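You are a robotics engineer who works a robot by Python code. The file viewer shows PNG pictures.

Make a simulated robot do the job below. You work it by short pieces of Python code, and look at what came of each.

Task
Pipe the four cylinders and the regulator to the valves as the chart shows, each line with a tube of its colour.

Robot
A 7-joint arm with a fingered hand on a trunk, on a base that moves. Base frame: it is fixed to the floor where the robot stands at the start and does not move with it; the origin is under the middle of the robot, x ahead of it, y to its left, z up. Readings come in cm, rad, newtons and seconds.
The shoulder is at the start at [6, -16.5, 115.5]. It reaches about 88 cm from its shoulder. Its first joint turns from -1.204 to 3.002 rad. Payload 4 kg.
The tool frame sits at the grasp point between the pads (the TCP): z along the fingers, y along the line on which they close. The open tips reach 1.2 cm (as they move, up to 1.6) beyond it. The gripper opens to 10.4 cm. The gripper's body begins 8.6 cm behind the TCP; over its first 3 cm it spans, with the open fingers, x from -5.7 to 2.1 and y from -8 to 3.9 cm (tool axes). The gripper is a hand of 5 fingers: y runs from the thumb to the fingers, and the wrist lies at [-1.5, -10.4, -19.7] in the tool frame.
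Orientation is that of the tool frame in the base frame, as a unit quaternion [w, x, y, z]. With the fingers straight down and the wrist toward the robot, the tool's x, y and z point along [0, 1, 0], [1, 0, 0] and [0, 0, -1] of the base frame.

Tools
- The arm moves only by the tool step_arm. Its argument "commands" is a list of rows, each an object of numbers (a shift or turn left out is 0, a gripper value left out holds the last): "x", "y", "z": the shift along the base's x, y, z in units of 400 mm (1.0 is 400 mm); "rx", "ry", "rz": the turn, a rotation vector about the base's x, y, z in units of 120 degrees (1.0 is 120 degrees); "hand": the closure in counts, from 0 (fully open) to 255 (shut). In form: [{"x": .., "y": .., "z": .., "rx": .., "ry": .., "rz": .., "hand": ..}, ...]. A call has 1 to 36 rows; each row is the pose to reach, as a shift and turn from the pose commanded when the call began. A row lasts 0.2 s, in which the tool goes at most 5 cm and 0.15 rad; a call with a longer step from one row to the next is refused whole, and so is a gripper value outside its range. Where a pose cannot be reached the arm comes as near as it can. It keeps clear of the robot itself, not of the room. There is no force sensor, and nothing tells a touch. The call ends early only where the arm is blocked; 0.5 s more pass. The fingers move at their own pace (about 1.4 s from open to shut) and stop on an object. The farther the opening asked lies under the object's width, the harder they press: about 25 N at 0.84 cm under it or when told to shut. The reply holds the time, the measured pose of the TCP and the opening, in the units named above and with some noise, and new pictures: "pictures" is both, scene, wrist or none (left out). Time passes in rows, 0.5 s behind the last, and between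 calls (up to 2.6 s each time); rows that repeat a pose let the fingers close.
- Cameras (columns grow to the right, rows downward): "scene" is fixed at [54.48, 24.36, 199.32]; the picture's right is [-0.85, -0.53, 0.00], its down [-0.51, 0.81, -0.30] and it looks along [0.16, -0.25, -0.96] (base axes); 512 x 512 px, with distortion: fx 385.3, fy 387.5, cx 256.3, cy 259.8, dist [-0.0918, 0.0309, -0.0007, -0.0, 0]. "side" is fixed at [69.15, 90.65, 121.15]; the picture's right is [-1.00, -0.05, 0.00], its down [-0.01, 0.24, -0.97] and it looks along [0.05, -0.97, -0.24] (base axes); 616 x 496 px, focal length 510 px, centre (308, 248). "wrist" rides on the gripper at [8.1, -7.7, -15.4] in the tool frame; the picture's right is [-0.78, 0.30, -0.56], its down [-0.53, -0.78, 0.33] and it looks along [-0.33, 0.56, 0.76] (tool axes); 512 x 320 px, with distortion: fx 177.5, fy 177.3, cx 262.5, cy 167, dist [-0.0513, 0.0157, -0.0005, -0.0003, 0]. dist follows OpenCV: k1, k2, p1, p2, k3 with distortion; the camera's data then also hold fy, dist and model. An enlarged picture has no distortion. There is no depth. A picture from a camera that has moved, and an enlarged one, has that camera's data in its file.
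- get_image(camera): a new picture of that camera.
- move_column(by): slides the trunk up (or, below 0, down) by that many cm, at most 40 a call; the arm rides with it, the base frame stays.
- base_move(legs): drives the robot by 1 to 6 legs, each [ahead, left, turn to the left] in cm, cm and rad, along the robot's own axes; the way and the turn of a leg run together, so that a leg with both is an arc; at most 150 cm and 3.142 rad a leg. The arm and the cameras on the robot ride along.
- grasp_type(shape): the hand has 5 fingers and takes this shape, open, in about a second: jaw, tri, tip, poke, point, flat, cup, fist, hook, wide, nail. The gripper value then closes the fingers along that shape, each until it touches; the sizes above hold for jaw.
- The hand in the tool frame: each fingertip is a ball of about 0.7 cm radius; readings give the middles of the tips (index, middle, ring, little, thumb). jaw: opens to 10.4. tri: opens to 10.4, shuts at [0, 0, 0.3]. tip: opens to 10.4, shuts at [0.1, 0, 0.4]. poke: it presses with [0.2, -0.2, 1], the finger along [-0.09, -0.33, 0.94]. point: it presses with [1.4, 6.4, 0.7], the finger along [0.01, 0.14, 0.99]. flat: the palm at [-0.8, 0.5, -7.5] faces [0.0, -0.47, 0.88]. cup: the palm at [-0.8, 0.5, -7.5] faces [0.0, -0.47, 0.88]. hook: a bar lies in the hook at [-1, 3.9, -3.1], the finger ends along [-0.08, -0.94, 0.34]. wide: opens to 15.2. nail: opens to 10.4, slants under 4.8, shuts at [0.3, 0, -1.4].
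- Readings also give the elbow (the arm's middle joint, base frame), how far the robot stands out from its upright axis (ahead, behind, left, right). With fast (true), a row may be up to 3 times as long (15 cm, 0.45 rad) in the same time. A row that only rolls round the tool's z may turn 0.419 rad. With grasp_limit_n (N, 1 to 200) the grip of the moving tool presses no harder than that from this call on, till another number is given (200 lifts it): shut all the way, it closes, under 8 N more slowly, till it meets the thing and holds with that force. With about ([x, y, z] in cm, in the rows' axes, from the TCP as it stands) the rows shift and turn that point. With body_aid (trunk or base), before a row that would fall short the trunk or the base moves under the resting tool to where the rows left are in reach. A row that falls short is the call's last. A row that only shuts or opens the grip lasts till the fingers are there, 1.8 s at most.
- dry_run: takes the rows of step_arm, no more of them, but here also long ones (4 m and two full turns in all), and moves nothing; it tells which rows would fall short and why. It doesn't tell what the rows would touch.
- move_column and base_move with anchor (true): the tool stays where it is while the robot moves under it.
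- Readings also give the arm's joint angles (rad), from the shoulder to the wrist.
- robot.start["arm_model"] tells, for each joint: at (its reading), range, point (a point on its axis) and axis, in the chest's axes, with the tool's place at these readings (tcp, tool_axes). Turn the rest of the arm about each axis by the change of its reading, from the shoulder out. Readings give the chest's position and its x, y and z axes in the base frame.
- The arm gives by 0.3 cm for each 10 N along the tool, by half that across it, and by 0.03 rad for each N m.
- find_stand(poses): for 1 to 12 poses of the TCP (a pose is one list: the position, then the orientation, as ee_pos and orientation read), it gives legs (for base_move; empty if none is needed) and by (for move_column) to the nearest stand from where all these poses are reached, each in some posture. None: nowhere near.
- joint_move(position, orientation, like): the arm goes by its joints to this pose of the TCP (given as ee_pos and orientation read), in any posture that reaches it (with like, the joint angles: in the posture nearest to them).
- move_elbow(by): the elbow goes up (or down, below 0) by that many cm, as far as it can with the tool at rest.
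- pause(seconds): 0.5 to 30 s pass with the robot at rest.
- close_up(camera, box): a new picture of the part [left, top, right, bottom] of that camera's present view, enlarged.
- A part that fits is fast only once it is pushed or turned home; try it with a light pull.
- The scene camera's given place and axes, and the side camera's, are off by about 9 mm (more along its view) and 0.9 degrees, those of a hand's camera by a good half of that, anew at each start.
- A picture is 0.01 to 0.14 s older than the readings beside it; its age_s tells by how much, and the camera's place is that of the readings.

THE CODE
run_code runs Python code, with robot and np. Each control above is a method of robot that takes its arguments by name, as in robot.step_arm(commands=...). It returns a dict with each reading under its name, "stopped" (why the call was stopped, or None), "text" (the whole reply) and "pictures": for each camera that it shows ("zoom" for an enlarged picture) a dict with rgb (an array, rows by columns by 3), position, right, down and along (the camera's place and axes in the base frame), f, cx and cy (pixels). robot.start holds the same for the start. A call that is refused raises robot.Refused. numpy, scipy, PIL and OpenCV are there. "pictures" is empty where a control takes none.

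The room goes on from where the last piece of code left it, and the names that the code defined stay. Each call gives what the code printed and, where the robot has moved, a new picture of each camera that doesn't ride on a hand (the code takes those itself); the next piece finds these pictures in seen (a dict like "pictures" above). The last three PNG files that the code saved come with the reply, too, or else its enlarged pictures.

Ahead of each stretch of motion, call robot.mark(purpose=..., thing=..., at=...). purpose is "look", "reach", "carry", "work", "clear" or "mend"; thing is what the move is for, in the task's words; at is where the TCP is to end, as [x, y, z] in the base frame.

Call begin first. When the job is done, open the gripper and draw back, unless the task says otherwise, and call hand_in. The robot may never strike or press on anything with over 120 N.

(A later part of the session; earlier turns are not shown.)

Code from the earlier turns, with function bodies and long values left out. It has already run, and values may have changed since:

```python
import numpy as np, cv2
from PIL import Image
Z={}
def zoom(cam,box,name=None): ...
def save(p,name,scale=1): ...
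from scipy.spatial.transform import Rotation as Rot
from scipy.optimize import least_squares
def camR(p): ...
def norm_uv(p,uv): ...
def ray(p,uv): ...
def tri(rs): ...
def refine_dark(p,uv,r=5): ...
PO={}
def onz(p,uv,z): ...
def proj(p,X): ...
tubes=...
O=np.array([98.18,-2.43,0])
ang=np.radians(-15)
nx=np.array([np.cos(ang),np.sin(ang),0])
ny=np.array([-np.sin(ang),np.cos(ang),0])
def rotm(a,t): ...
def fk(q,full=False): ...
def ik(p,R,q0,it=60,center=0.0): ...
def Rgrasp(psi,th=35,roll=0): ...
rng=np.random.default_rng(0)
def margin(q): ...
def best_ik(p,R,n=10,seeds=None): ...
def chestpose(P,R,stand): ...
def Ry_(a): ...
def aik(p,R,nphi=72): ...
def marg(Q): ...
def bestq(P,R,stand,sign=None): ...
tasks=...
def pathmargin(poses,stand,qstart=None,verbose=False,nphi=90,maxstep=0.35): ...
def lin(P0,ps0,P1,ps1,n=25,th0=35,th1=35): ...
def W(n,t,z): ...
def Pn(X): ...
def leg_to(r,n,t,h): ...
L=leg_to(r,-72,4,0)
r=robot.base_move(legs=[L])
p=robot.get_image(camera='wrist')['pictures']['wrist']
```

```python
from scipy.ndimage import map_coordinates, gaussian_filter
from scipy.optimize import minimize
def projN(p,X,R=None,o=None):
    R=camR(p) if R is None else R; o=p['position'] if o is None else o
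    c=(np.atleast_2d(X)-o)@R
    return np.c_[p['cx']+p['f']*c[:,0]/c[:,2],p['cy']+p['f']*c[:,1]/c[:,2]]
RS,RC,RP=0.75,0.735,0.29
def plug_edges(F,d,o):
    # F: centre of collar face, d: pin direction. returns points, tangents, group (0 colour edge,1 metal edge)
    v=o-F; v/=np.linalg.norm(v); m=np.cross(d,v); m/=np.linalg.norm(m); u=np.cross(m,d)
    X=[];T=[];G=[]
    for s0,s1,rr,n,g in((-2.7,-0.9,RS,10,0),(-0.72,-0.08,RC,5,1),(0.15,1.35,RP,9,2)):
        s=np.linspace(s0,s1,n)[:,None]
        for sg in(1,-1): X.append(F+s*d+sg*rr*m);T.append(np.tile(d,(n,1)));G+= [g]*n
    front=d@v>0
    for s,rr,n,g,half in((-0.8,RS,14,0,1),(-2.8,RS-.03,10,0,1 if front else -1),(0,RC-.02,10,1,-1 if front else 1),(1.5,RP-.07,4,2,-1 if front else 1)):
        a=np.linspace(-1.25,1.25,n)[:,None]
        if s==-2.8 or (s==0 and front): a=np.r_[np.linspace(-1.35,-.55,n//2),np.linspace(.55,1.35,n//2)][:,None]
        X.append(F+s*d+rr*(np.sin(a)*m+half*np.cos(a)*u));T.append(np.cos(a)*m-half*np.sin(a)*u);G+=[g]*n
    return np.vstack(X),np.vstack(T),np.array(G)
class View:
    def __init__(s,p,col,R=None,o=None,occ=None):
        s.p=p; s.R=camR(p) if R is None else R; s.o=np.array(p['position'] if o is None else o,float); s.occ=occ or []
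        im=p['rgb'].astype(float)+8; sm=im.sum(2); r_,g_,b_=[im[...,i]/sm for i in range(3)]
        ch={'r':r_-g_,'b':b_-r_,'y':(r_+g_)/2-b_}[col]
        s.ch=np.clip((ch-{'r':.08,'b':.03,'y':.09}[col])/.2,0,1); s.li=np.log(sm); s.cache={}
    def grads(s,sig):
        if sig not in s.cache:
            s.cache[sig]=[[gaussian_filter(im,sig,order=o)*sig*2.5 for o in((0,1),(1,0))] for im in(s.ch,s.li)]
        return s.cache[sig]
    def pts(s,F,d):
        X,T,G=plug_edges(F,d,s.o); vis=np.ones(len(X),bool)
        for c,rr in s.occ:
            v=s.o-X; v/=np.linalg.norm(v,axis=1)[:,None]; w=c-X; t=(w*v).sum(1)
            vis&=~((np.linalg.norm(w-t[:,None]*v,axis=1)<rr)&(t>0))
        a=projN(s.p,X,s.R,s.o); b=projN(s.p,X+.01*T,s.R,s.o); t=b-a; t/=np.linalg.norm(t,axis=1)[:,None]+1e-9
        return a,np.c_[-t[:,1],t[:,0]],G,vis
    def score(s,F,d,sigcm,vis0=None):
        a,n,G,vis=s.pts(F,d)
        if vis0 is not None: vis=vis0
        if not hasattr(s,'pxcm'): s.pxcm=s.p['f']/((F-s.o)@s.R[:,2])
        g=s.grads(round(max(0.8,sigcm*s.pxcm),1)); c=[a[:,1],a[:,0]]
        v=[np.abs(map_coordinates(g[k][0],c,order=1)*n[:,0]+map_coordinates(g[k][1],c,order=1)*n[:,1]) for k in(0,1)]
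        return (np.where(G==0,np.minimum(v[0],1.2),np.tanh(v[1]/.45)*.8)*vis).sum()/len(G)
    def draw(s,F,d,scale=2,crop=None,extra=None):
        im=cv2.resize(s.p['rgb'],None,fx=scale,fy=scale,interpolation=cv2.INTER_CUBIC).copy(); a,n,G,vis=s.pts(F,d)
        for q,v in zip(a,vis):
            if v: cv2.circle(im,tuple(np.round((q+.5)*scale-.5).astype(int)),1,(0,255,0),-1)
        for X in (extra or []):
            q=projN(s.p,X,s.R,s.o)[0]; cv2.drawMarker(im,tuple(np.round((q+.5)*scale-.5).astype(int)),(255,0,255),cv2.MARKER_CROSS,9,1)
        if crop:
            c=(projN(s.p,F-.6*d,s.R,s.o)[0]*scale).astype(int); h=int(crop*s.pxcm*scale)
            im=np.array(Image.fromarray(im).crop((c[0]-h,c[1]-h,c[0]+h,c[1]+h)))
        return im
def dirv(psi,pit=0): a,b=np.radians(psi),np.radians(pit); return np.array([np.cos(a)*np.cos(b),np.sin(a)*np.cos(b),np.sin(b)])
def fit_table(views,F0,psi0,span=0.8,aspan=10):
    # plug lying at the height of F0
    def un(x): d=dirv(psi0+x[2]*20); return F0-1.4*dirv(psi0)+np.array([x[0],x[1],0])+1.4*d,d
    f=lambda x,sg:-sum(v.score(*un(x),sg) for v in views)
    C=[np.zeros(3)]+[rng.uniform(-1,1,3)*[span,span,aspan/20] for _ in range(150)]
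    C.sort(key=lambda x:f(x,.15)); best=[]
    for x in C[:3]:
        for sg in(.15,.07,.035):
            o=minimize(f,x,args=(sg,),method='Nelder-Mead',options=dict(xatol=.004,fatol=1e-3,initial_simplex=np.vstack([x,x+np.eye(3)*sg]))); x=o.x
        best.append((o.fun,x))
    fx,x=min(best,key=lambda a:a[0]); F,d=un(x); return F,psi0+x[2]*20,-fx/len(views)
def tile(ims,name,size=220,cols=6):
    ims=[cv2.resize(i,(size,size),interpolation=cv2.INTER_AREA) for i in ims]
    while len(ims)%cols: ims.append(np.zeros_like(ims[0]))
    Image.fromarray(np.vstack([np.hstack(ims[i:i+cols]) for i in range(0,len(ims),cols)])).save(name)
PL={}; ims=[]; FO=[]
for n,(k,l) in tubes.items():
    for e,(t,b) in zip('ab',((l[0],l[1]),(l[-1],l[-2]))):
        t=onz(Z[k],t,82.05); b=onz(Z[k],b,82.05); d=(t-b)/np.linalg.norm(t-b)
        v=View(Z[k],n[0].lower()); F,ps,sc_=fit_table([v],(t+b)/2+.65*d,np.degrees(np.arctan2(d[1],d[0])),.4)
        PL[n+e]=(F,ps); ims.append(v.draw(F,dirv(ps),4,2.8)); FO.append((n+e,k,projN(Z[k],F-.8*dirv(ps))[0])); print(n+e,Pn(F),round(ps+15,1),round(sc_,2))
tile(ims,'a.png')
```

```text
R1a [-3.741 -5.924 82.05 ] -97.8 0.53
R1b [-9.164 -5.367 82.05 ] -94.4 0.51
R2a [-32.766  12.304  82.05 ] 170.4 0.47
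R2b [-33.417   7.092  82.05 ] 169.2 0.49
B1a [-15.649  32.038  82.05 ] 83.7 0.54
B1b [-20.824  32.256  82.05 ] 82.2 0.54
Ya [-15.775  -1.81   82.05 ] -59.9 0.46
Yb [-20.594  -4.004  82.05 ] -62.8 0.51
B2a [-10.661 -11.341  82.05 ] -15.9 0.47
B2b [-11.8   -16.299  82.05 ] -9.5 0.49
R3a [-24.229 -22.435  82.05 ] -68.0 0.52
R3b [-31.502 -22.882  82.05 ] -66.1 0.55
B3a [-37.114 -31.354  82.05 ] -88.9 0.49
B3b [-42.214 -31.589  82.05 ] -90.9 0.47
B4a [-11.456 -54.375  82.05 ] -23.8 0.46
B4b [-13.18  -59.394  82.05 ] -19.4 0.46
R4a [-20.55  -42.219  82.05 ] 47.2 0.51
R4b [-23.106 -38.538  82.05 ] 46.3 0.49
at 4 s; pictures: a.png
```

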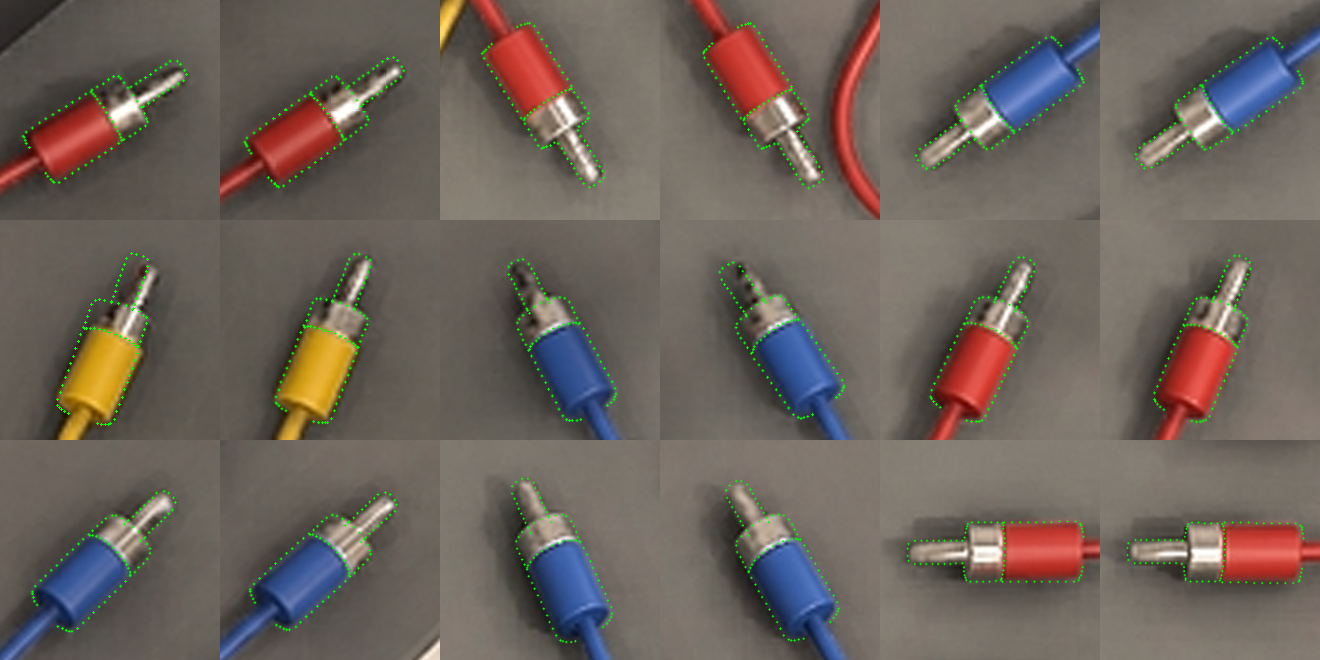

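```python
def _init(s,p,col,R=None,o=None,occ=None):
    s.p=p; s.R=camR(p) if R is None else R; s.o=np.array(p['position'] if o is None else o,float); s.occ=occ or []
    im=p['rgb'].astype(float); r_,g_,b_=[im[...,i] for i in range(3)]
    ch={'r':(r_-g_-10)/110,'b':(b_-r_+8)/100,'y':((r_+g_)/2-b_-10)/130}[col]
    s.ch=np.clip(ch,-0.05,1.2); s.li=np.log(im.sum(2)+60); s.cache={}
View.__init__=_init
CAM={'scene':robot.start['pictures']['scene'],'side':robot.start['pictures']['side']}
def zoom_at(cam,X,k=6.0,base=None):
    if base is None: base=CAM[cam] if cam!='wrist' else robot.get_image(camera='wrist')['pictures']['wrist']
    H,Wd=base['rgb'].shape[:2]; u,v=proj(base,X); w,h=Wd/k/2,H/k/2
    u=min(max(u,w),Wd-w); v=min(max(v,h),H-h)
    return zoom(cam,[int(round(u-w)),int(round(v-h)),int(round(u+w)),int(round(v+h))])
FO=[]; ims=[]
for n in tubes:
    mid=(PL[n+'a'][0]+PL[n+'b'][0])/2
    Z['side'+n]=zoom_at('side',mid); Z['w1'+n]=zoom_at('wrist',mid,base=Z['w1']); Z['scene'+n]=zoom_at('scene',mid)
Z['w1p1']=zoom_at('wrist',W(0,24,88),5,Z['w1']); Z['w1p2']=zoom_at('wrist',W(0,6,88),5,Z['w1'])
tile([Z[c+n]['rgb'] for c in('scene','side','w1') for n in tubes],'a.png',150,9)
Image.fromarray(np.vstack([Z['w1p1']['rgb'],Z['w1p2']['rgb']])).save('b.png')
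```

```text
at 4 s; pictures: a.png, b.png
```

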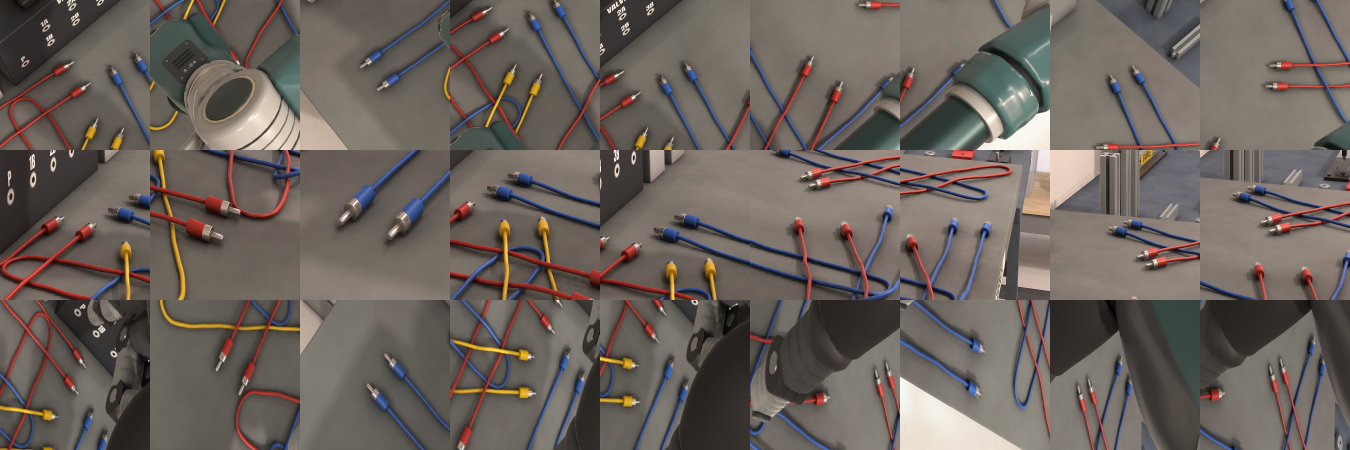

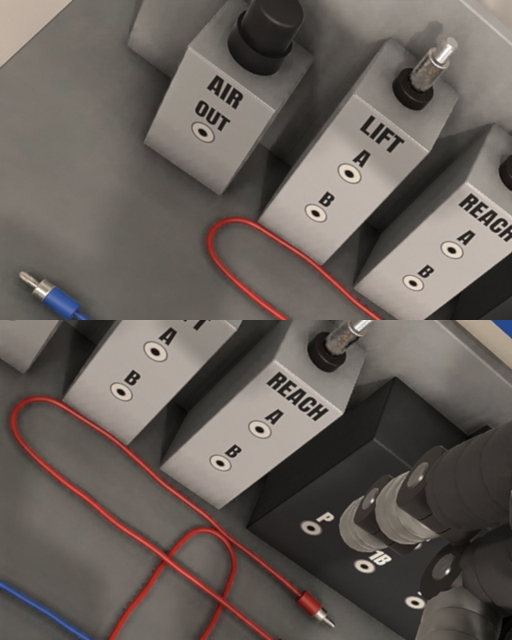

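```python
def fit_view(v,F0,psi0,span=1.0,aspan=4,N=250):
    def un(x): d=dirv(psi0+x[2]*20); return F0-1.4*dirv(psi0)+v.R[:,0]*x[0]+v.R[:,1]*x[1]+1.4*d,d
    f=lambda x,sg:-v.score(*un(x),sg)+.05*(x[2]*20/8)**2
    C=[np.zeros(3)]+[rng.uniform(-1,1,3)*[span,span,aspan/20] for _ in range(N)]
    C.sort(key=lambda x:f(x,.18)); best=[]
    for x in C[:3]:
        for sg in(.15,.07,.035):
            o=minimize(f,x,args=(sg,),method='Nelder-Mead',options=dict(xatol=.004,fatol=1e-3,initial_simplex=np.vstack([x,x+np.eye(3)*sg]))); x=o.x
        best.append((o.fun,x))
    fx,x=min(best,key=lambda a:a[0]); return (*un(x),-fx)
FO=[];ims=[]
for nm,(F,ps) in PL.items():
    n=nm[:-1]
    for c in('scene','side','w1'):
        k=c+n
        if c=='scene' and n in('R2','B3'): k=tubes[n][0]
        if c=='w1' and nm in('R3a','B2b'): ims.append(np.zeros((50,50,3),np.uint8)); continue
        v=View(Z[k],n[0].lower()); F2,d2,s_=fit_view(v,F,ps,.3 if c=='scene' else 1.2)
        if c=='scene': ps=np.degrees(np.arctan2(d2[1],d2[0])); PL[nm]=(F,ps)
        FO.append((nm,k,projN(Z[k],F2-1.4*d2)[0],s_)); ims.append(v.draw(F2,d2,3,2.8))
tile(ims,'a.png',140,9)
for k,d in {'w1p1':{'OUT':(203,132),'LIFTA':(349,173),'LIFTB':(315,213),'REACHA':(452,249),'REACHB':(413,283)},'w1p2':{'LIFTA':(155,31),'LIFTB':(121,71),'REACHA':(259,108),'REACHB':(220,143),'P':(311,207),'1B':(365,246)}}.items():
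    for n,uv in d.items():
        q,a=refine_dark(Z[k],uv,6); PO[n].append((k,q))
```

```text
at 4 s; pictures: a.png
```

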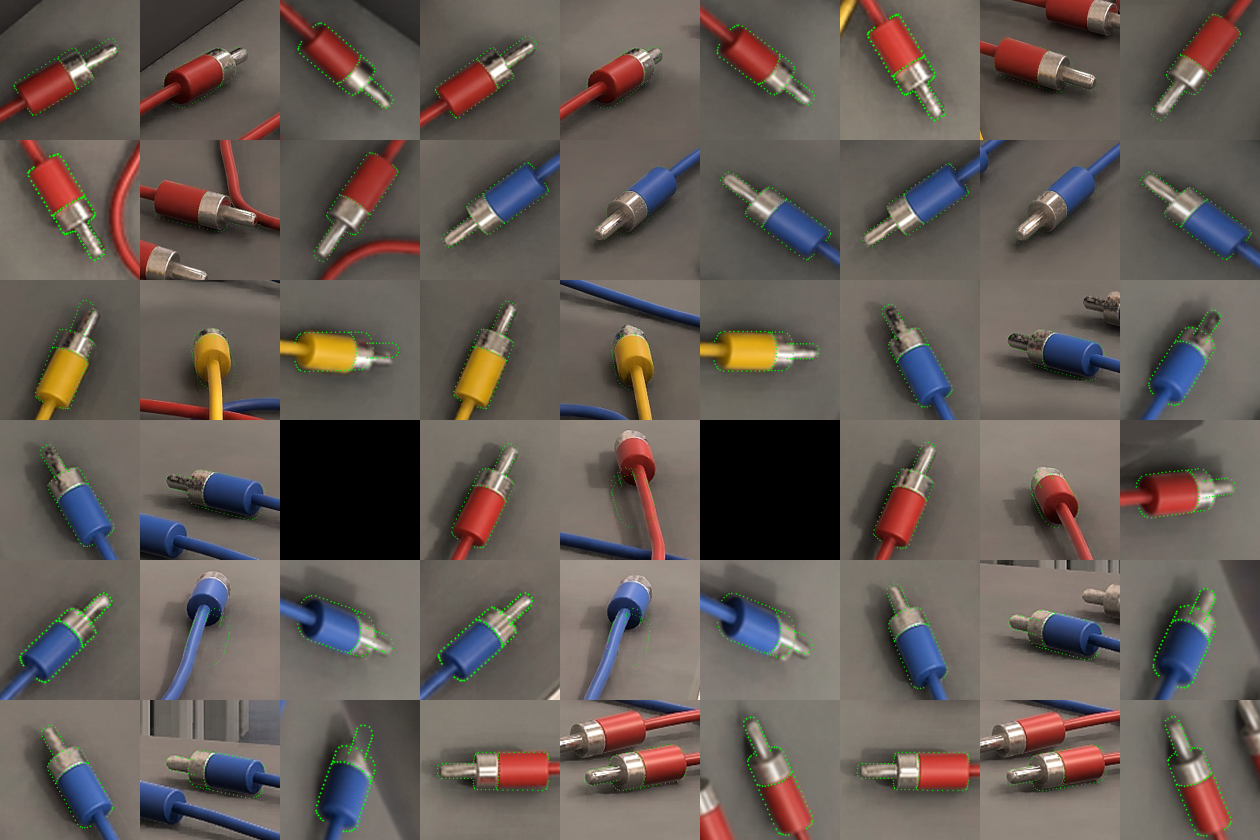

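```python
def camof(k): return 'wrist' if k[0]=='w' else ('side' if k[0]=='d' or k.startswith('side') else 'scene')
COL={'OUT':29,'LIFT':19,'REACH':9.5,'P':0,'1':-6,'2':-12,'3':-18,'4':-24,'CLAMP':-33.5,'EJECT':-43}
def pcol(n): return (n,0) if n in('OUT','P') else (n[:-1],1 if n[-1]=='A' else 0)
cols=list(COL); plugs=list(PL)
CAL={c:np.zeros(6) for c in('scene','side','wrist')}
def cal(p,cam,C=None):
    c=(C or CAL)[cam]; R=camR(p); return R@Rot.from_rotvec(c[:3]).as_matrix(),np.array(p['position'])+R@c[3:]
def unpack(x):
    C={'scene':x[0:6],'side':x[6:12],'wrist':x[12:18]}; pan=x[18:24]; ts=dict(zip(cols,x[24:34])); pl=dict(zip(plugs,x[34:].reshape(-1,2))); return C,pan,ts,pl
def portX(n,pan,ts):
    c,u=pcol(n); a=pan[2]; return np.array([pan[0]-np.sin(a)*ts[c],pan[1]+np.cos(a)*ts[c],pan[3]+u*pan[4]])
EXTRA=[]
def res(x,detail=False):
    C,pan,ts,pl=unpack(x); out=[];lab=[]; cc={}
    def rs(k,X,q,sig):
        if k not in cc: cc[k]=cal(Z[k],camof(k),C)
        R,o=cc[k]; dist=np.linalg.norm(X-o); e=(projN(Z[k],X,R,o)[0]-q)/Z[k]['f']*dist
        if camof(k)=='wrist': sig=np.hypot(np.hypot(sig,.03),.0012*dist)
        return e if detail else e/sig
    for n,l in PO.items():
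        for k,q in l: out.append(rs(k,portX(n,pan,ts),q,.025)); lab.append((n,k))
    for n,k,q,s_ in FO: out.append(rs(k,np.r_[pl[n],pan[5]+.75],q,.06)); lab.append((n,k))
    for X,k,q,sg in EXTRA: out.append(rs(k,X,q,sg)); lab.append(('x',k))
    if detail: return lab,np.array(out)
    pri=[np.r_[C[c][:3]/(.01*s),C[c][3:]/(.7*s)] for c,s in(('scene',1),('side',1),('wrist',.55))]
    return np.r_[np.ravel(out),np.ravel(pri),ts['P']/.001,[(ts[c]-COL[c])/(.02 if c in '1234' else .5) for c in cols],(pan[4]-6)/.02]
xBA=np.r_[np.zeros(18),O[0],O[1],ang,86.7,6,81.3,[COL[c] for c in cols],np.ravel([(PL[n][0]-1.4*dirv(PL[n][1]))[:2] for n in plugs])]
def runBA():
    global xBA,CAL,PAN,TS
    s=least_squares(res,xBA,loss='cauchy',f_scale=2.5,x_scale='jac',max_nfev=30); xBA=s.x
    CAL,PAN,TS,pl=unpack(xBA); sd=np.sqrt(np.diag(np.linalg.pinv(s.jac.T@s.jac)))
    for c in CAL: print(c,np.degrees(CAL[c][:3]),CAL[c][3:])
    print('pan',PAN,np.degrees(PAN[2]),'sd',sd[18:24]); print({k:round(float(v),2) for k,v in TS.items()})
    lab,e=res(xBA,True); en=np.linalg.norm(e,axis=1)
    print('median',np.median(en),[(l,round(float(v),2)) for l,v in zip(lab,en) if v>.15])
runBA()
```

```text
scene [0.528 0.325 0.116] [-0.257 -0.113  0.394]
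side [0.32  0.262 0.224] [-0.105 -0.189  0.506]
wrist [0.194 0.47  0.329] [ 0.006  0.323 -0.233]
pan [98.041 -3.319 -0.265 87.421  5.996 81.793] -15.175648681126932 sd [0.228 0.261 0.003 0.347 0.012 0.347]
{'OUT': 29.0, 'LIFT': 19.0, 'REACH': 9.5, 'P': 0.0, '1': -6.0, '2': -12.0, '3': -18.0, '4': -24.0, 'CLAMP': -33.5, 'EJECT': -43.01}
median 0.012951586978285329 [(('R3a', 'sideR3'), 1.5), (('B3a', 'sideB3'), 1.5), (('B3b', 'sideB3'), 1.35), (('R4a', 'sideR4'), 1.98)]
at 4 s; pictures: none, as the robot has not moved
```

```python
def pose(r): 
    q=r['orientation']; return np.array(r['ee_pos'],float),Rot.from_quat([q[1],q[2],q[3],q[0]]).as_matrix()
def tips(r):
    P,R=pose(r); return [P+R@np.array(r['fingertips'][i]) for i in(0,4)]
def tipview(k,X,half=2.0,size=400):
    p=Z[k]; R,o=cal(p,camof(k)); q=projN(p,X,R,o)[0]; s=p['f']/((X-o)@R[:,2]); sc_=size/(2*half*s)
    M=np.array([[sc_,0,size/2-q[0]*sc_],[0,sc_,size/2-q[1]*sc_]]); im=cv2.warpAffine(p['rgb'],M,(size,size),flags=cv2.INTER_CUBIC)
    v=(X-o)/np.linalg.norm(X-o); a=np.cross(v,[0,0.3,1]); a/=np.linalg.norm(a); b=np.cross(v,a)
    for t in np.linspace(0,2*np.pi,40,endpoint=False):
        u=projN(p,X+.7*(np.cos(t)*a+np.sin(t)*b),R,o)[0]; cv2.circle(im,tuple(np.round(M@np.r_[u,1]).astype(int)),1,(0,255,0),-1)
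    return im,M
ti,tt=tips(r)
Z['d_ti']=zoom_at('side',ti); Z['d_tt']=zoom_at('side',tt); Z['w_ti']=zoom_at('wrist',ti,base=Z['w1']); Z['w_tt']=zoom_at('wrist',tt,base=Z['w1'])
r0=dict(ee_pos=[36.46,11.43,126.03],orientation=[-0.002,0.707,0.707,-0.001],fingertips=[[0.03,5.83,0.33],0,0,0,[0.01,-5.92,0.27]]); ti0=tips(r0)[0]
TV=[('d_ti',ti),('d_tt',tt),('d_hand',ti0),('w_ti',ti),('w_tt',tt),('s_hand',ti0)]
o_=[tipview(k,X) for k,X in TV]; tile([a for a,M in o_],'a.png',400,3)
```

```text
at 4 s; pictures: a.png
```

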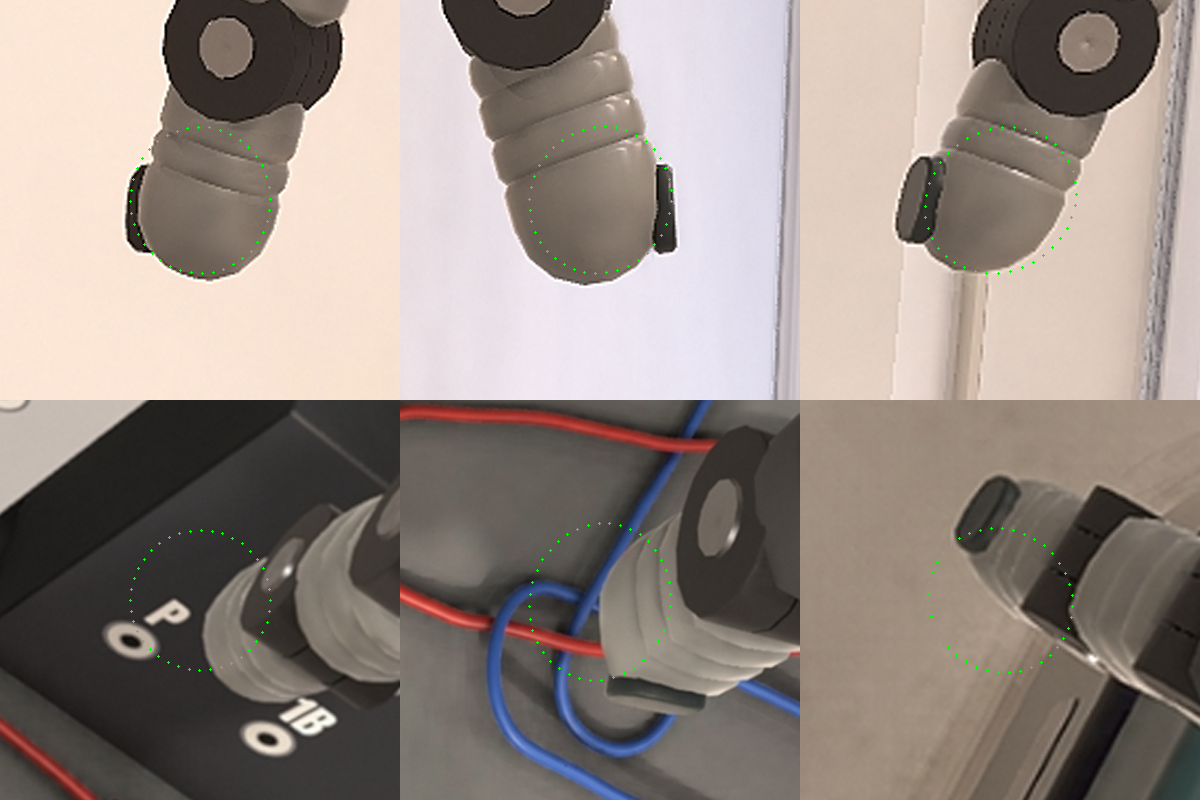

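```python
for (k,X),(a,M),c,sg in zip(TV,o_,[(208,209),(182,207),(188,203),(272,232),(276,215),(230,148)],[.06,.06,.06,.06,.06,.15]):
    EXTRA.append((X,k,(np.array(c)-M[:,2])/M[0,0],sg))
FO=[f for f in FO if (f[0],f[1]) not in [('R3a','sideR3'),('B3a','sideB3'),('B3b','sideB3'),('R4a','sideR4')]]
runBA()
tile([tipview(k,X)[0] for k,X in TV],'a.png',260,3)
```

```text
scene [0.554 0.269 0.013] [-0.624  0.395  0.179]
side [0.335 0.127 0.259] [-0.037 -0.027 -0.187]
wrist [0.331 0.652 0.282] [-0.77   0.102 -0.526]
pan [98.191 -2.603 -0.263 87.467  5.996 81.823] -15.059794888220232 sd [0.06  0.106 0.002 0.084 0.012 0.076]
{'OUT': 29.02, 'LIFT': 19.01, 'REACH': 9.51, 'P': 0.0, '1': -6.0, '2': -12.0, '3': -18.0, '4': -24.01, 'CLAMP': -33.51, 'EJECT': -43.02}
median 0.017266904330610587 [(('x', 'd_tt'), 0.15)]
at 4 s; pictures: a.png
```

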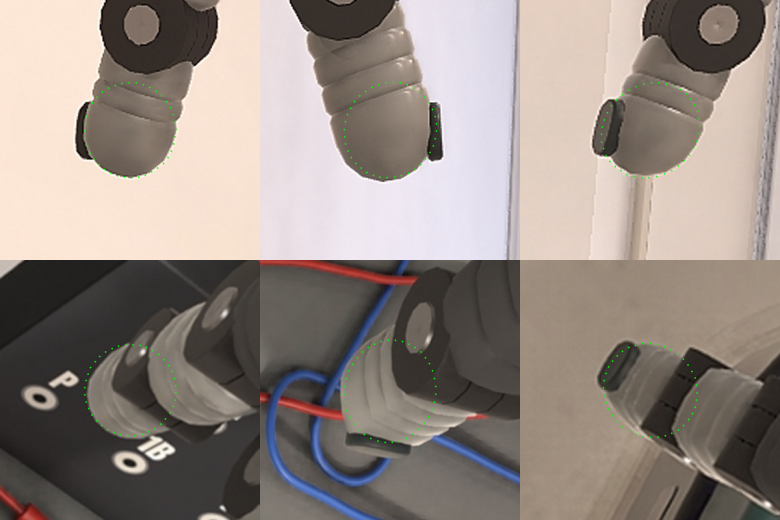

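```python
def setpanel():
    global O,ang,nx,ny,ZT,PORT
    O=np.array([PAN[0],PAN[1],0]); ang=PAN[2]; nx=np.array([np.cos(ang),np.sin(ang),0]); ny=np.array([-np.sin(ang),np.cos(ang),0]); ZT=PAN[5]
    PORT={n:portX(n,PAN,TS) for n in PO}
    pl=unpack(xBA)[3]
    return pl
pl=setpanel(); UP=np.array([0,0,1.])
for n in PL: PL[n]=(np.r_[pl[n],ZT+.75]+1.4*dirv(PL[n][1]),PL[n][1])
GT=np.array([0.08,0,0.38])   # pinch point in the tool frame
def quat(R): q=Rot.from_matrix(R).as_quat(); return [float(q[3]),float(q[0]),float(q[1]),float(q[2])]
def cnt(gap): return float(np.clip(255*(1-gap/10.4),0,255))
def grasp_pose(F,psi,th=35,back=1.9,dz=0.06,roll=0):
    R=Rgrasp(psi,th,roll) if th>0 else Rgrasp(psi+180,th,-roll)
    return F-back*dirv(psi)+UP*dz-R@GT,R
def stand_of(r):
    c=Pn(r['chest position']); return (c[0],c[1],np.degrees(r['robot x, y, heading'][2]-ang),c[2])
def toP(P,R): return Pn(P),rotm([0,0,1],-ang)@R
def brief(r):
    P,R=pose(r); print('t',r['t'],'TCP(n,t,z)',Pn(P).round(2),'gap',r['finger_gap'],'q',r['joint angles'],'elb',Pn(r['elbow']).round(0),'H',r['chest position'][2],'stopped',r['stopped'],'| err',(P-CMD[0]).round(2),np.degrees(Rot.from_matrix(R@CMD[1].T).as_rotvec()).round(2))
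def make_path(wps,step=4.0,rstep=0.13,blend=4.0,start=None,last=None):
    # wps: list of (P,R); corners rounded, eased at both ends
    L=[start or CMD]+list(wps); dense=[]
    def ip(a,b,s): return (a[0]+(b[0]-a[0])*s,Rot.from_rotvec(Rot.from_matrix(b[1]@a[1].T).as_rotvec()*s).as_matrix()@a[1])
    def ln(a,b): return max(np.linalg.norm(a[0]-b[0]),1e-6)
    cur=L[0]
    for i in range(1,len(L)):
        if i<len(L)-1:
            s1=min(.5,blend/ln(L[i-1],L[i])); s2=min(.5,blend/ln(L[i],L[i+1]))
            A=ip(L[i],L[i-1],s1); B=ip(L[i],L[i+1],s2)
            dense+=[ip(cur,A,s) for s in np.linspace(0,1,40)[:-1]]
            dense+=[ip(ip(A,L[i],s),ip(L[i],B,s),s) for s in np.linspace(0,1,24)[:-1]]; cur=B
        else: dense+=[ip(cur,L[i],s) for s in np.linspace(0,1,40)]
    c=np.r_[0,np.cumsum([max(np.linalg.norm(a[0]-b[0])/step,Rot.from_matrix(b[1]@a[1].T).magnitude()/rstep)+1e-9 for a,b in zip(dense[:-1],dense[1:])])]
    T=c[-1]; n=1
    while True:
        w=np.minimum(1,np.minimum((np.arange(n)+1)*.4,(n-np.arange(n))*.3))
        if w.sum()>=T: break
        n+=1
    out=[]
    for s in np.cumsum(w)/w.sum()*T:
        j=min(max(np.searchsorted(c,s),1),len(c)-1); out.append(ip(dense[j-1],dense[j],min(1,(s-c[j-1])/(c[j]-c[j-1]))))
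    return out
def rows_of(path,hand=None,base=None):
    b=base or CMD; rows=[]
    for i,(P,R) in enumerate(path):
        d=(P-b[0])/40; v=Rot.from_matrix(R@b[1].T).as_rotvec()/np.radians(120)
        row=dict(x=float(d[0]),y=float(d[1]),z=float(d[2]),rx=float(v[0]),ry=float(v[1]),rz=float(v[2]))
        h=hand[i] if isinstance(hand,(list,np.ndarray)) else hand
        if h is not None: row['hand']=float(h)
        rows.append(row)
    return rows
def run(path,hand=None,quiet=False,**kw):
    global CMD,r
    for i in range(0,len(path),36):
        pth=path[i:i+36]; h=hand[i:i+36] if isinstance(hand,(list,np.ndarray)) else hand
        r=robot.step_arm(commands=rows_of(pth,h),**kw); CMD=pth[-1]
        if r['stopped'] or np.linalg.norm(pose(r)[0]-CMD[0])>1.5:
            print(r['text']); CMD=pose(r); raise RuntimeError('fell short')
    if not quiet: brief(r)
    return r
def dry(path): 
    k=max(1,int(np.ceil(len(path)/36))); pth=path[::-1][::k][::-1]
    t=robot.dry_run(commands=rows_of(pth))['text']; print('dry:',t[:400]); return t
def jmove(P,R,like):
    global CMD,r
    r=robot.joint_move(position=[float(a) for a in P],orientation=quat(R),like=[float(a) for a in like]); CMD=(P,R); brief(r); return r
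F,ps=PL['R4a']; Pg,Rg=grasp_pose(F,ps); print(Pn(Pg))
Ph=Pg+UP*12
m,q,E=bestq(*toP(Ph,Rg),stand_of(r),-1); print(m,q,E)
p_,R_=chestpose(*toP(Ph,Rg),stand_of(r)); Q,E=aik(p_,R_)
for qq,e,mm in zip(Q,E,marg(Q)):
    if mm>.2 and qq[5]<0: print(qq.round(2),e.round(0),round(mm,2))
```

```text
[-21.543 -44.108  82.898]
0.7075871558781137 [-0.397  1.157  0.601  1.806  1.133 -0.961  0.988] [  2.487 -47.991 -12.272]
[ 2.31  0.38  2.31  1.81 -1.18 -0.87 -1.45] [ 30. -31.  20.] 0.26
[ 2.36  0.43  2.35  1.81 -1.2  -0.81 -1.48] [ 28. -32.  21.] 0.22
[-0.79  1.31  0.8   1.81  1.22 -0.77  1.09] [  2. -50.  -6.] 0.36
[-0.63  1.26  0.7   1.81  1.19 -0.83  1.06] [  2. -49.  -8.] 0.53
[-0.5   1.21  0.64  1.81  1.16 -0.9   1.02] [  2. -49. -10.] 0.65
[-0.4   1.16  0.6   1.81  1.13 -0.96  0.99] [  2. -48. -12.] 0.71
[-0.31  1.1   0.58  1.81  1.1  -1.02  0.95] [  3. -47. -14.] 0.71
[-0.23  1.05  0.57  1.81  1.07 -1.09  0.91] [  4. -46. -16.] 0.71
[-0.17  0.99  0.57  1.81  1.03 -1.15  0.87] [  5. -45. -18.] 0.71
[-0.1   0.93  0.57  1.81  1.   -1.21  0.83] [  6. -44. -19.] 0.71
[-0.04  0.88  0.58  1.81  0.96 -1.27  0.79] [  7. -43. -21.] 0.71
[ 0.01  0.82  0.6   1.81  0.92 -1.32  0.75] [  8. -42. -22.] 0.68
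[ 0.07  0.77  0.61  1.81  0.88 -1.38  0.71] [  9. -41. -23.] 0.63
[ 0.12  0.71  0.63  1.81  0.83 -1.43  0.66] [ 10. -40. -25.] 0.58
[ 0.17  0.66  0.66  1.81  0.79 -1.48  0.61] [ 12. -38. -25.] 0.53
[ 0.22  0.61  0.68  1.81  0.74 -1.53  0.56] [ 13. -37. -26.] 0.48
[ 0.27  0.56  0.71  1.81  0.69 -1.58  0.51] [ 15. -36. -27.] 0.43
[ 0.32  0.51  0.74  1.81  0.64 -1.62  0.45] [ 16. -34. -27.] 0.39
[ 0.38  0.46  0.77  1.81  0.58 -1.66  0.39] [ 18. -33. -27.] 0.35
[ 0.43  0.41  0.81  1.81  0.52 -1.7   0.33] [ 20. -31. -27.] 0.31
[ 0.48  0.37  0.85  1.81  0.46 -1.73  0.27] [ 21. -30. -27.] 0.28
[ 0.54  0.32  0.88  1.81  0.4  -1.76  0.2 ] [ 23. -29. -27.] 0.25
[ 0.59  0.28  0.92  1.81  0.33 -1.78  0.14] [ 25. -27. -26.] 0.22
[ 0.65  0.24  0.97  1.81  0.27 -1.8   0.07] [ 26. -26. -25.] 0.2
[ 1.13  0.03  1.36  1.81 -0.29 -1.8  -0.51] [ 37. -19. -14.] 0.21
[ 1.2   0.02  1.41  1.81 -0.36 -1.77 -0.57] [ 38. -19. -12.] 0.23
[ 1.27  0.01  1.47  1.81 -0.42 -1.75 -0.64] [ 38. -19. -10.] 0.26
[ 1.33  0.    1.53  1.81 -0.49 -1.72 -0.7 ] [ 39. -19.  -8.] 0.29
[ 1.4   0.    1.58  1.81 -0.55 -1.68 -0.77] [ 39. -19.  -6.] 0.32
[ 1.47  0.    1.64  1.81 -0.6  -1.64 -0.82] [ 40. -19.  -4.] 0.36
[ 1.53  0.01  1.69  1.81 -0.66 -1.6  -0.88] [ 40. -19.  -2.] 0.4
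[ 1.6   0.02  1.75  1.81 -0.71 -1.56 -0.94] [ 40. -19.   1.] 0.42
[ 1.66  0.03  1.8   1.81 -0.76 -1.51 -0.99] [ 40. -20.   3.] 0.44
[ 1.73  0.05  1.86  1.81 -0.81 -1.46 -1.04] [ 39. -20.   5.] 0.45
[ 1.79  0.07  1.91  1.81 -0.85 -1.41 -1.09] [ 39. -21.   7.] 0.47
[ 1.85  0.1   1.96  1.81 -0.89 -1.36 -1.13] [ 38. -22.   9.] 0.5
[ 1.91  0.12  2.01  1.81 -0.94 -1.3  -1.18] [ 38. -22.  10.] 0.52
[ 1.97  0.15  2.06  1.81 -0.98 -1.24 -1.22] [ 37. -23.  12.] 0.51
[ 2.03  0.19  2.1   1.81 -1.01 -1.18 -1.26] [ 36. -24.  14.] 0.46
[ 2.09  0.22  2.15  1.81 -1.05 -1.12 -1.3 ] [ 35. -26.  15.] 0.42
[ 2.15  0.26  2.19  1.81 -1.08 -1.06 -1.34] [ 34. -27.  17.] 0.37
[ 2.2   0.3   2.23  1.81 -1.11 -1.   -1.38] [ 32. -28.  18.] 0.33
[ 2.26  0.34  2.27  1.81 -1.15 -0.94 -1.41] [ 31. -29.  19.] 0.29
[-0.41  2.35 -0.61  1.81 -1.34 -0.33 -1.75] [ 17. -41.  21.] 0.21
[-0.36  2.3  -0.59  1.81 -1.34 -0.27 -1.8 ] [ 15. -43.  20.] 0.27
[-0.3   2.24 -0.58  1.81 -1.33 -0.2  -1.87] [ 13. -44.  19.] 0.32
[-0.24  2.19 -0.57  1.81 -1.26 -0.13 -1.99] [ 12. -45.  18.] 0.38
[-0.18  2.13 -0.57  1.81 -1.   -0.06 -2.3 ] [ 11. -46.  17.] 0.44
[-0.11  2.07 -0.57  1.81  0.39 -0.04  2.54] [  9. -47.  15.] 0.46
[-0.03  2.02 -0.59  1.81  1.16 -0.09  1.72] [  8. -48.  14.] 0.55
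[ 0.06  1.96 -0.61  1.81  1.3  -0.16  1.52] [  7. -48.  12.] 0.6
[ 0.18  1.91 -0.66  1.81  1.34 -0.22  1.43] [  6. -49.  10.] 0.66
[ 0.31  1.86 -0.74  1.81  1.35 -0.29  1.37] [  5. -49.   8.] 0.71
[ 0.5   1.81 -0.86  1.81  1.34 -0.36  1.32] [  4. -50.   6.] 0.71
[ 0.74  1.77 -1.04  1.81  1.33 -0.43  1.28] [  3. -50.   4.] 0.71
[ 1.07  1.75 -1.31  1.81  1.31 -0.5   1.24] [  3. -50.   2.] 0.71
[ 1.46  1.74 -1.64  1.81  1.29 -0.57  1.2 ] [  2. -50.   0.] 0.71
[ 1.83  1.75 -1.95  1.81  1.27 -0.63  1.16] [  2. -50.  -2.] 0.62
[ 2.13  1.79 -2.18  1.81  1.25 -0.7   1.13] [  2. -50.  -4.] 0.39
[ 2.35  1.83 -2.34  1.81  1.22 -0.77  1.09] [  2. -50.  -6.] 0.23
at 4 s; pictures: none, as the robot has not moved
```

```python
CMD=pose(r)
robot.mark(purpose='reach',thing='first plug of the red tube for 4B - CLAMP B',at=Pg.round(1).tolist())
try:
    jmove(Ph,Rg,[-0.23,1.05,0.57,1.81,1.07,-1.09,0.91])
    Z['w2']=robot.get_image(camera='wrist')['pictures']['wrist']; save(Z['w2'],'a.png',2)
except robot.Refused as e: print(e)
```

```text
t 9.9 TCP(n,t,z) [-21.44 -44.27  94.76] gap 10.44 q [-0.223, 1.044, 0.562, 1.812, 1.061, -1.094, 0.916] elb [-68. -42.  99.] H 115.53 stopped None | err [ 0.06 -0.18 -0.14] [ 0.07 -0.08  0.17]
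at 10 s; pictures: scene, side, a.png
```

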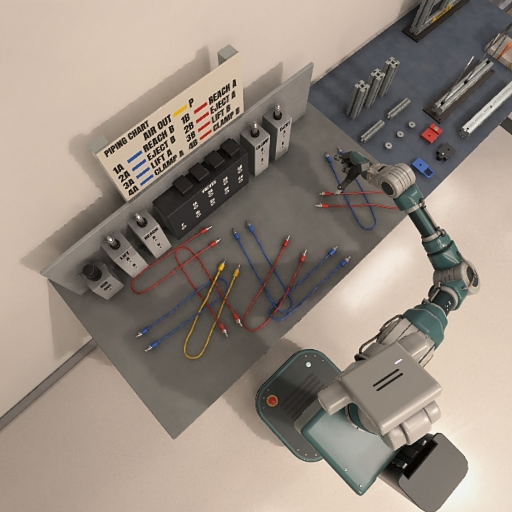

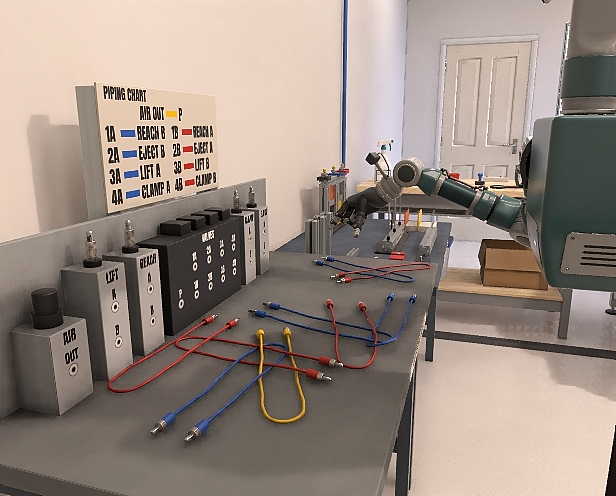

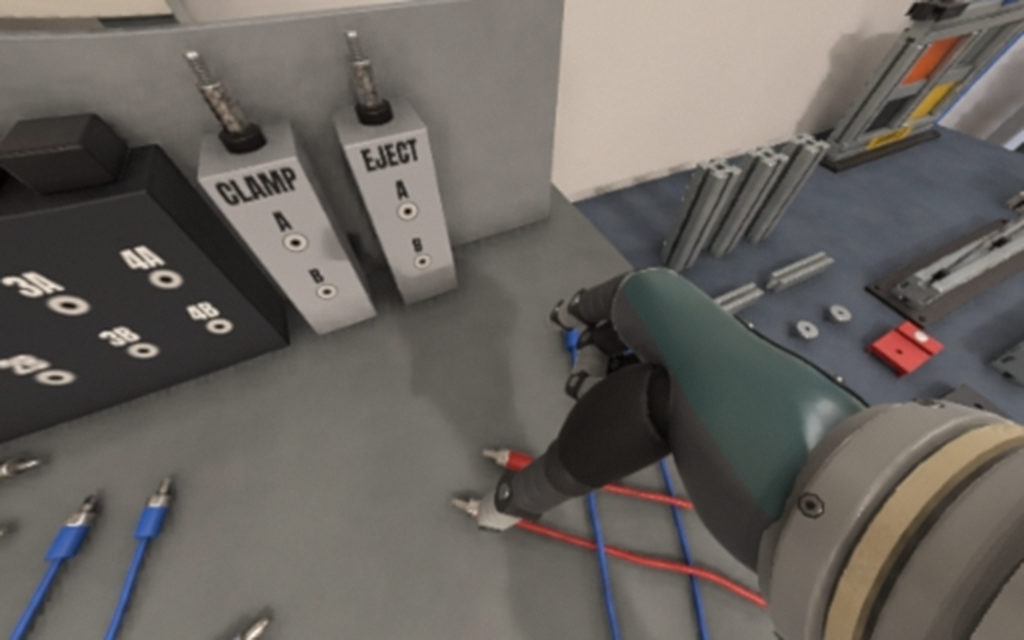

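```python
def rectify(p,cam,X,half=1.5,ppc=40):
    R,o=cal(p,cam); g=np.linspace(-half,half,int(2*half*ppc)+1); a,b=np.meshgrid(g,g)
    Q=projN(p,X-a.reshape(-1,1)*ny-b.reshape(-1,1)*UP,R,o)
    return cv2.remap(p['rgb'],Q[:,0].reshape(a.shape).astype(np.float32),Q[:,1].reshape(a.shape).astype(np.float32),cv2.INTER_CUBIC)
def port_obs(p,cam,name,srch=0.6):
    X=PORT[name]; ppc=40; im=rectify(p,cam,X,0.7+srch,ppc); g=np.linspace(-.7,.7,57); rr=np.hypot(*np.meshgrid(g,g))
    T=gaussian_filter(np.where(rr<.31,0,1.),1.5).astype(np.float32); mask=(rr<.62).astype(np.float32)
    c=cv2.matchTemplate(im.astype(np.float32).mean(2),T,cv2.TM_CCOEFF_NORMED,mask=mask); c=np.nan_to_num(c); iy,ix=np.unravel_index(c.argmax(),c.shape)
    def sub(a,b,cc): return .5*(a-cc)/(a-2*b+cc)
    if 0<ix<c.shape[1]-1 and 0<iy<c.shape[0]-1: dx,dy=sub(*c[iy,ix-1:ix+2]),sub(*c[iy-1:iy+2,ix])
    else: dx=dy=0
    a=(ix+dx-(c.shape[1]-1)/2)/ppc; b=(iy+dy-(c.shape[0]-1)/2)/ppc; Xo=X-a*ny-b*UP
    R,o=cal(p,cam); return projN(p,Xo,R,o)[0],Xo,c.max(),im
ims=[]
for n in ['EJECTA','EJECTB','CLAMPA','CLAMPB','4A','4B','3A','3B']:
    k='w2'+n; Z[k]=zoom_at('wrist',PORT[n],base=Z['w2']); q,Xo,c,im=port_obs(Z[k],'wrist',n); print(n,Pn(Xo)-Pn(PORT[n]),round(c,2)); ims.append(im)
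    if c>.85: PO[n].append((k,q))
ti,tt=tips(r); Z['d_t2']=zoom_at('side',ti); Z['s_t2']=zoom_at('scene',ti)
runBA(); setpanel()
tile(ims,'a.png',120,8)
tile([tipview(k,X)[0] for k,X in [('d_t2',ti),('d_t2',tt),('s_t2',ti),('s_t2',tt)]],'b.png',300,4)
```

```text
EJECTA [ 0.     0.349 -0.097] 0.93
EJECTB [ 0.     0.333 -0.092] 0.94
CLAMPA [ 0.     0.335 -0.123] 0.93
CLAMPB [ 0.     0.314 -0.13 ] 0.94
4A [ 0.     0.31  -0.146] 0.94
4B [-0.     0.297 -0.15 ] 0.94
3A [-0.     0.302 -0.164] 0.93
3B [ 0.     0.287 -0.17 ] 0.94
scene [ 0.471  0.19  -0.006] [-0.645  0.358  0.251]
side [0.337 0.094 0.309] [-0.044 -0.009 -0.305]
wrist [0.409 0.501 0.332] [-0.714  0.065 -0.604]
pan [98.224 -2.338 -0.263 87.546  5.99  81.892] -15.067092573044691 sd [0.055 0.068 0.001 0.056 0.01  0.055]
{'OUT': 28.96, 'LIFT': 18.96, 'REACH': 9.47, 'P': -0.0, '1': -6.01, '2': -12.0, '3': -17.99, '4': -23.98, 'CLAMP': -33.45, 'EJECT': -42.93}
median 0.02044393058669734 [(('x', 'd_tt'), 0.16), (('x', 's_hand'), 0.2)]
at 10 s; pictures: a.png, b.png
```

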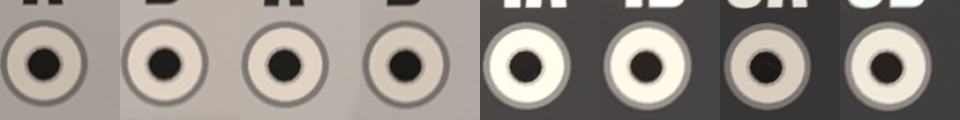

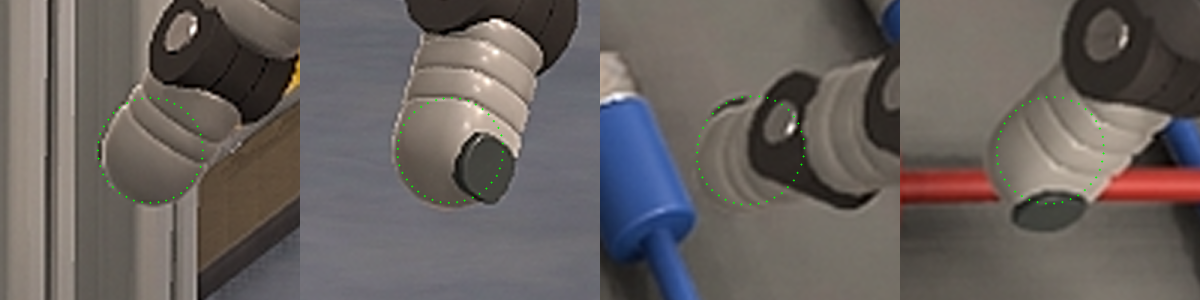

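```python
def mkview(k,col,occ=None):
    R,o=cal(Z[k],camof(k)); return View(Z[k],col,R,o,occ)
pl=setpanel()
for n in PL: PL[n]=(np.r_[pl[n],ZT+.75]+1.4*dirv(PL[n][1]),PL[n][1])
F,ps,s_=fit_table([mkview('sceneR4','r')],*PL['R4a'],.2,3); print(Pn(F),ps+15,s_,Pn(PL['R4a'][0]))
Pg,Rg=grasp_pose(F,ps)
path=make_path([(Pg+UP*2.0,Rg)],step=2.2); print(len(path)); dry(path)
run(path,cnt(2.9)); print(r['fingertips'])
Z['w3']=zoom_at('wrist',F-dirv(ps),4); Z['d3']=zoom_at('side',F-dirv(ps)*2)
v=mkview('w3','r'); F2,ps2,s_=fit_table([v],F,ps,.3,4); print(Pn(F2),ps2+15,s_)
Image.fromarray(v.draw(F2,dirv(ps2),2)).save('a.png'); save(Z['d3'],'b.png')
```

```text
[-20.013 -42.406  82.642] 48.26574819849103 0.3346425496772184 [-19.994 -42.44   82.642]
7
dry: every row is in reach
fingertips at the last pose, as now bent (base frame): [[69.4, -44.0, 84.9], [63.0, -40.9, 88.3], [61.3, -41.5, 88.0], [60.1, -42.2, 87.9], [62.9, -34.2, 84.8]]
t 12.5 TCP(n,t,z) [-21.44 -43.89  85.2 ] gap 3.1 q [-0.25, 0.922, 0.433, 1.724, 0.993, -0.902, 0.812] elb [-69. -41.  95.] H 115.54 stopped None | err [0.06 0.14 0.23] [ 0.   -0.06 -0.39]
[[0.07, 2.07, 0.37], [-0.91, -0.41, -4.77], [-2.56, -0.69, -5.53], [-3.63, -0.82, -6.05], [-0.01, -2.2, 0.23]]
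[-20.168 -42.329  82.642] 48.26701149348804 0.25025967946703553
at 13 s; pictures: scene, side, a.png, b.png
```

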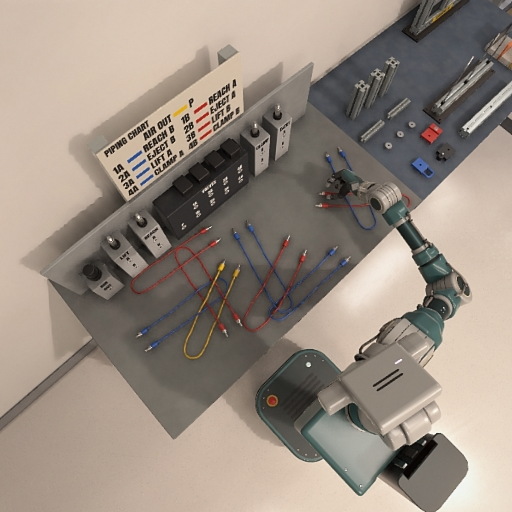

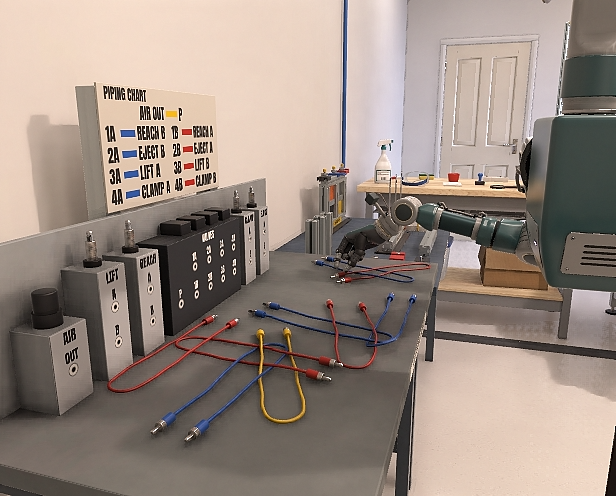

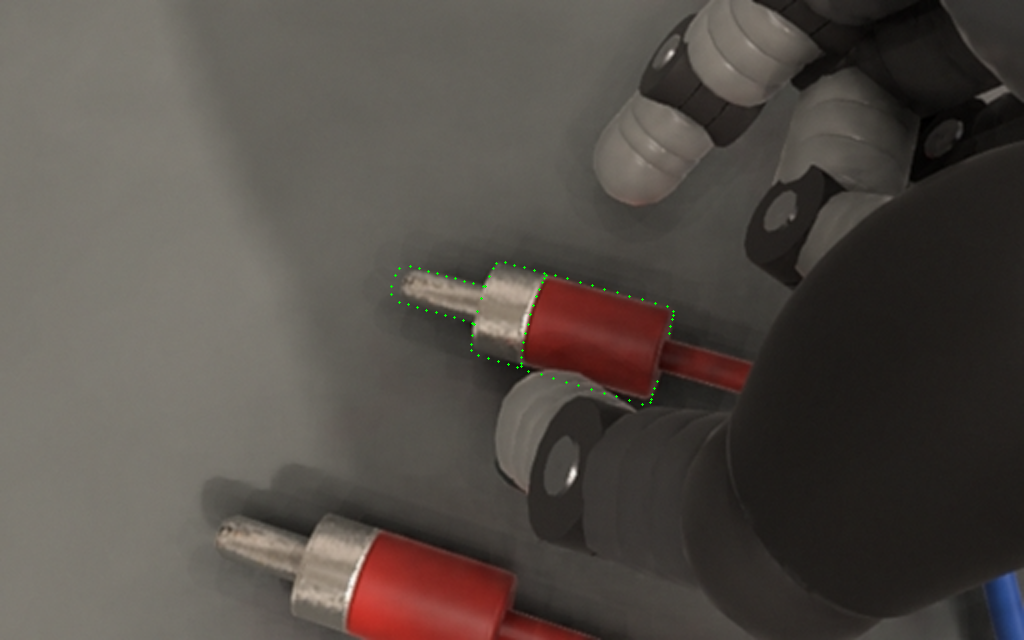

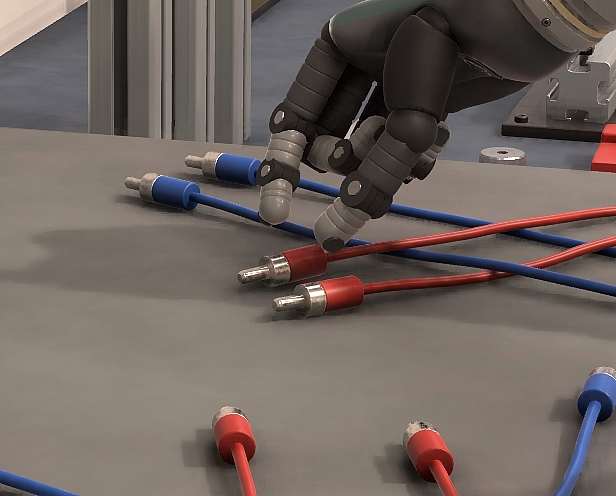

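```python
DIM=dict(RS=.72,RC=.70,RP=.28,LP=1.4,LC=.8,LB=2.8)
def plug_edges(F,d,o):
    RS,RC,RP,LP,LC,LB=DIM.values()
    v=o-F; v/=np.linalg.norm(v); m=np.cross(d,v); m/=np.linalg.norm(m); u=np.cross(m,d)
    X=[];T=[];G=[]
    for s0,s1,rr,n,g in((-LB+.12,-LC-.1,RS,10,0),(-LC+.08,-0.08,RC,5,1),(0.15,LP-.15,RP,9,2)):
        s=np.linspace(s0,s1,n)[:,None]
        for sg in(1,-1): X.append(F+s*d+sg*rr*m);T.append(np.tile(d,(n,1)));G+= [g]*n
    front=d@v>0
    for s,rr,n,g,half,split in((-LC,RS,14,0,1,0),(-LB,RS-.03,10,0,1 if front else -1,1),(0,RC-.02,10,1,-1 if front else 1,front),(LP,RP-.07,4,2,-1 if front else 1,0)):
        a=np.linspace(-1.25,1.25,n)[:,None]
        if split: a=np.r_[np.linspace(-1.35,-.55,n//2),np.linspace(.55,1.35,n//2)][:,None]
        X.append(F+s*d+rr*(np.sin(a)*m+half*np.cos(a)*u));T.append(np.cos(a)*m-half*np.sin(a)*u);G+=[g]*n
    return np.vstack(X),np.vstack(T),np.array(G)
sets=[(mkview(k,n[0].lower()),n) for k,n in [('w3','R4a'),('sideB1','B1a'),('sideB1','B1b'),('sideR2','R2a'),('sideR2','R2b'),('sceneR4','R4a'),('sceneR4','R4b'),('sceneB1','B1a')]]
for it in range(3):
    fits=[fit_view(v,*PL[n],.25,3,40) for v,n in sets]
    for key in DIM:
        c=DIM[key]; xs=np.linspace(c-.12,c+.12,25) if key[0]=='L' else np.linspace(c-.06,c+.06,25); sc_=[]
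        for x in xs: DIM[key]=x; sc_.append(sum(v.score(F_,d_,.035) for (v,n),(F_,d_,_) in zip(sets,fits)))
        DIM[key]=xs[np.argmax(sc_)]
    print({k:round(float(v),3) for k,v in DIM.items()})
tile([v.draw(F_,d_,3,2.6) for (v,n),(F_,d_,_) in zip(sets,fits)],'a.png',330,4)
rr=robot.get_image(camera='wrist'); print(rr['text'][:300]); print(rr.keys())
```

```text
{'RS': 0.695, 'RC': 0.675, 'RP': 0.255, 'LP': 1.33, 'LC': 0.81, 'LB': 2.79}
{'RS': 0.69, 'RC': 0.675, 'RP': 0.255, 'LP': 1.32, 'LC': 0.81, 'LB': 2.79}
{'RS': 0.685, 'RC': 0.675, 'RP': 0.255, 'LP': 1.32, 'LC': 0.81, 'LB': 2.8}
taken
dict_keys(['stopped', 'text', 'taken', 'pictures'])
at 13 s; pictures: a.png
```

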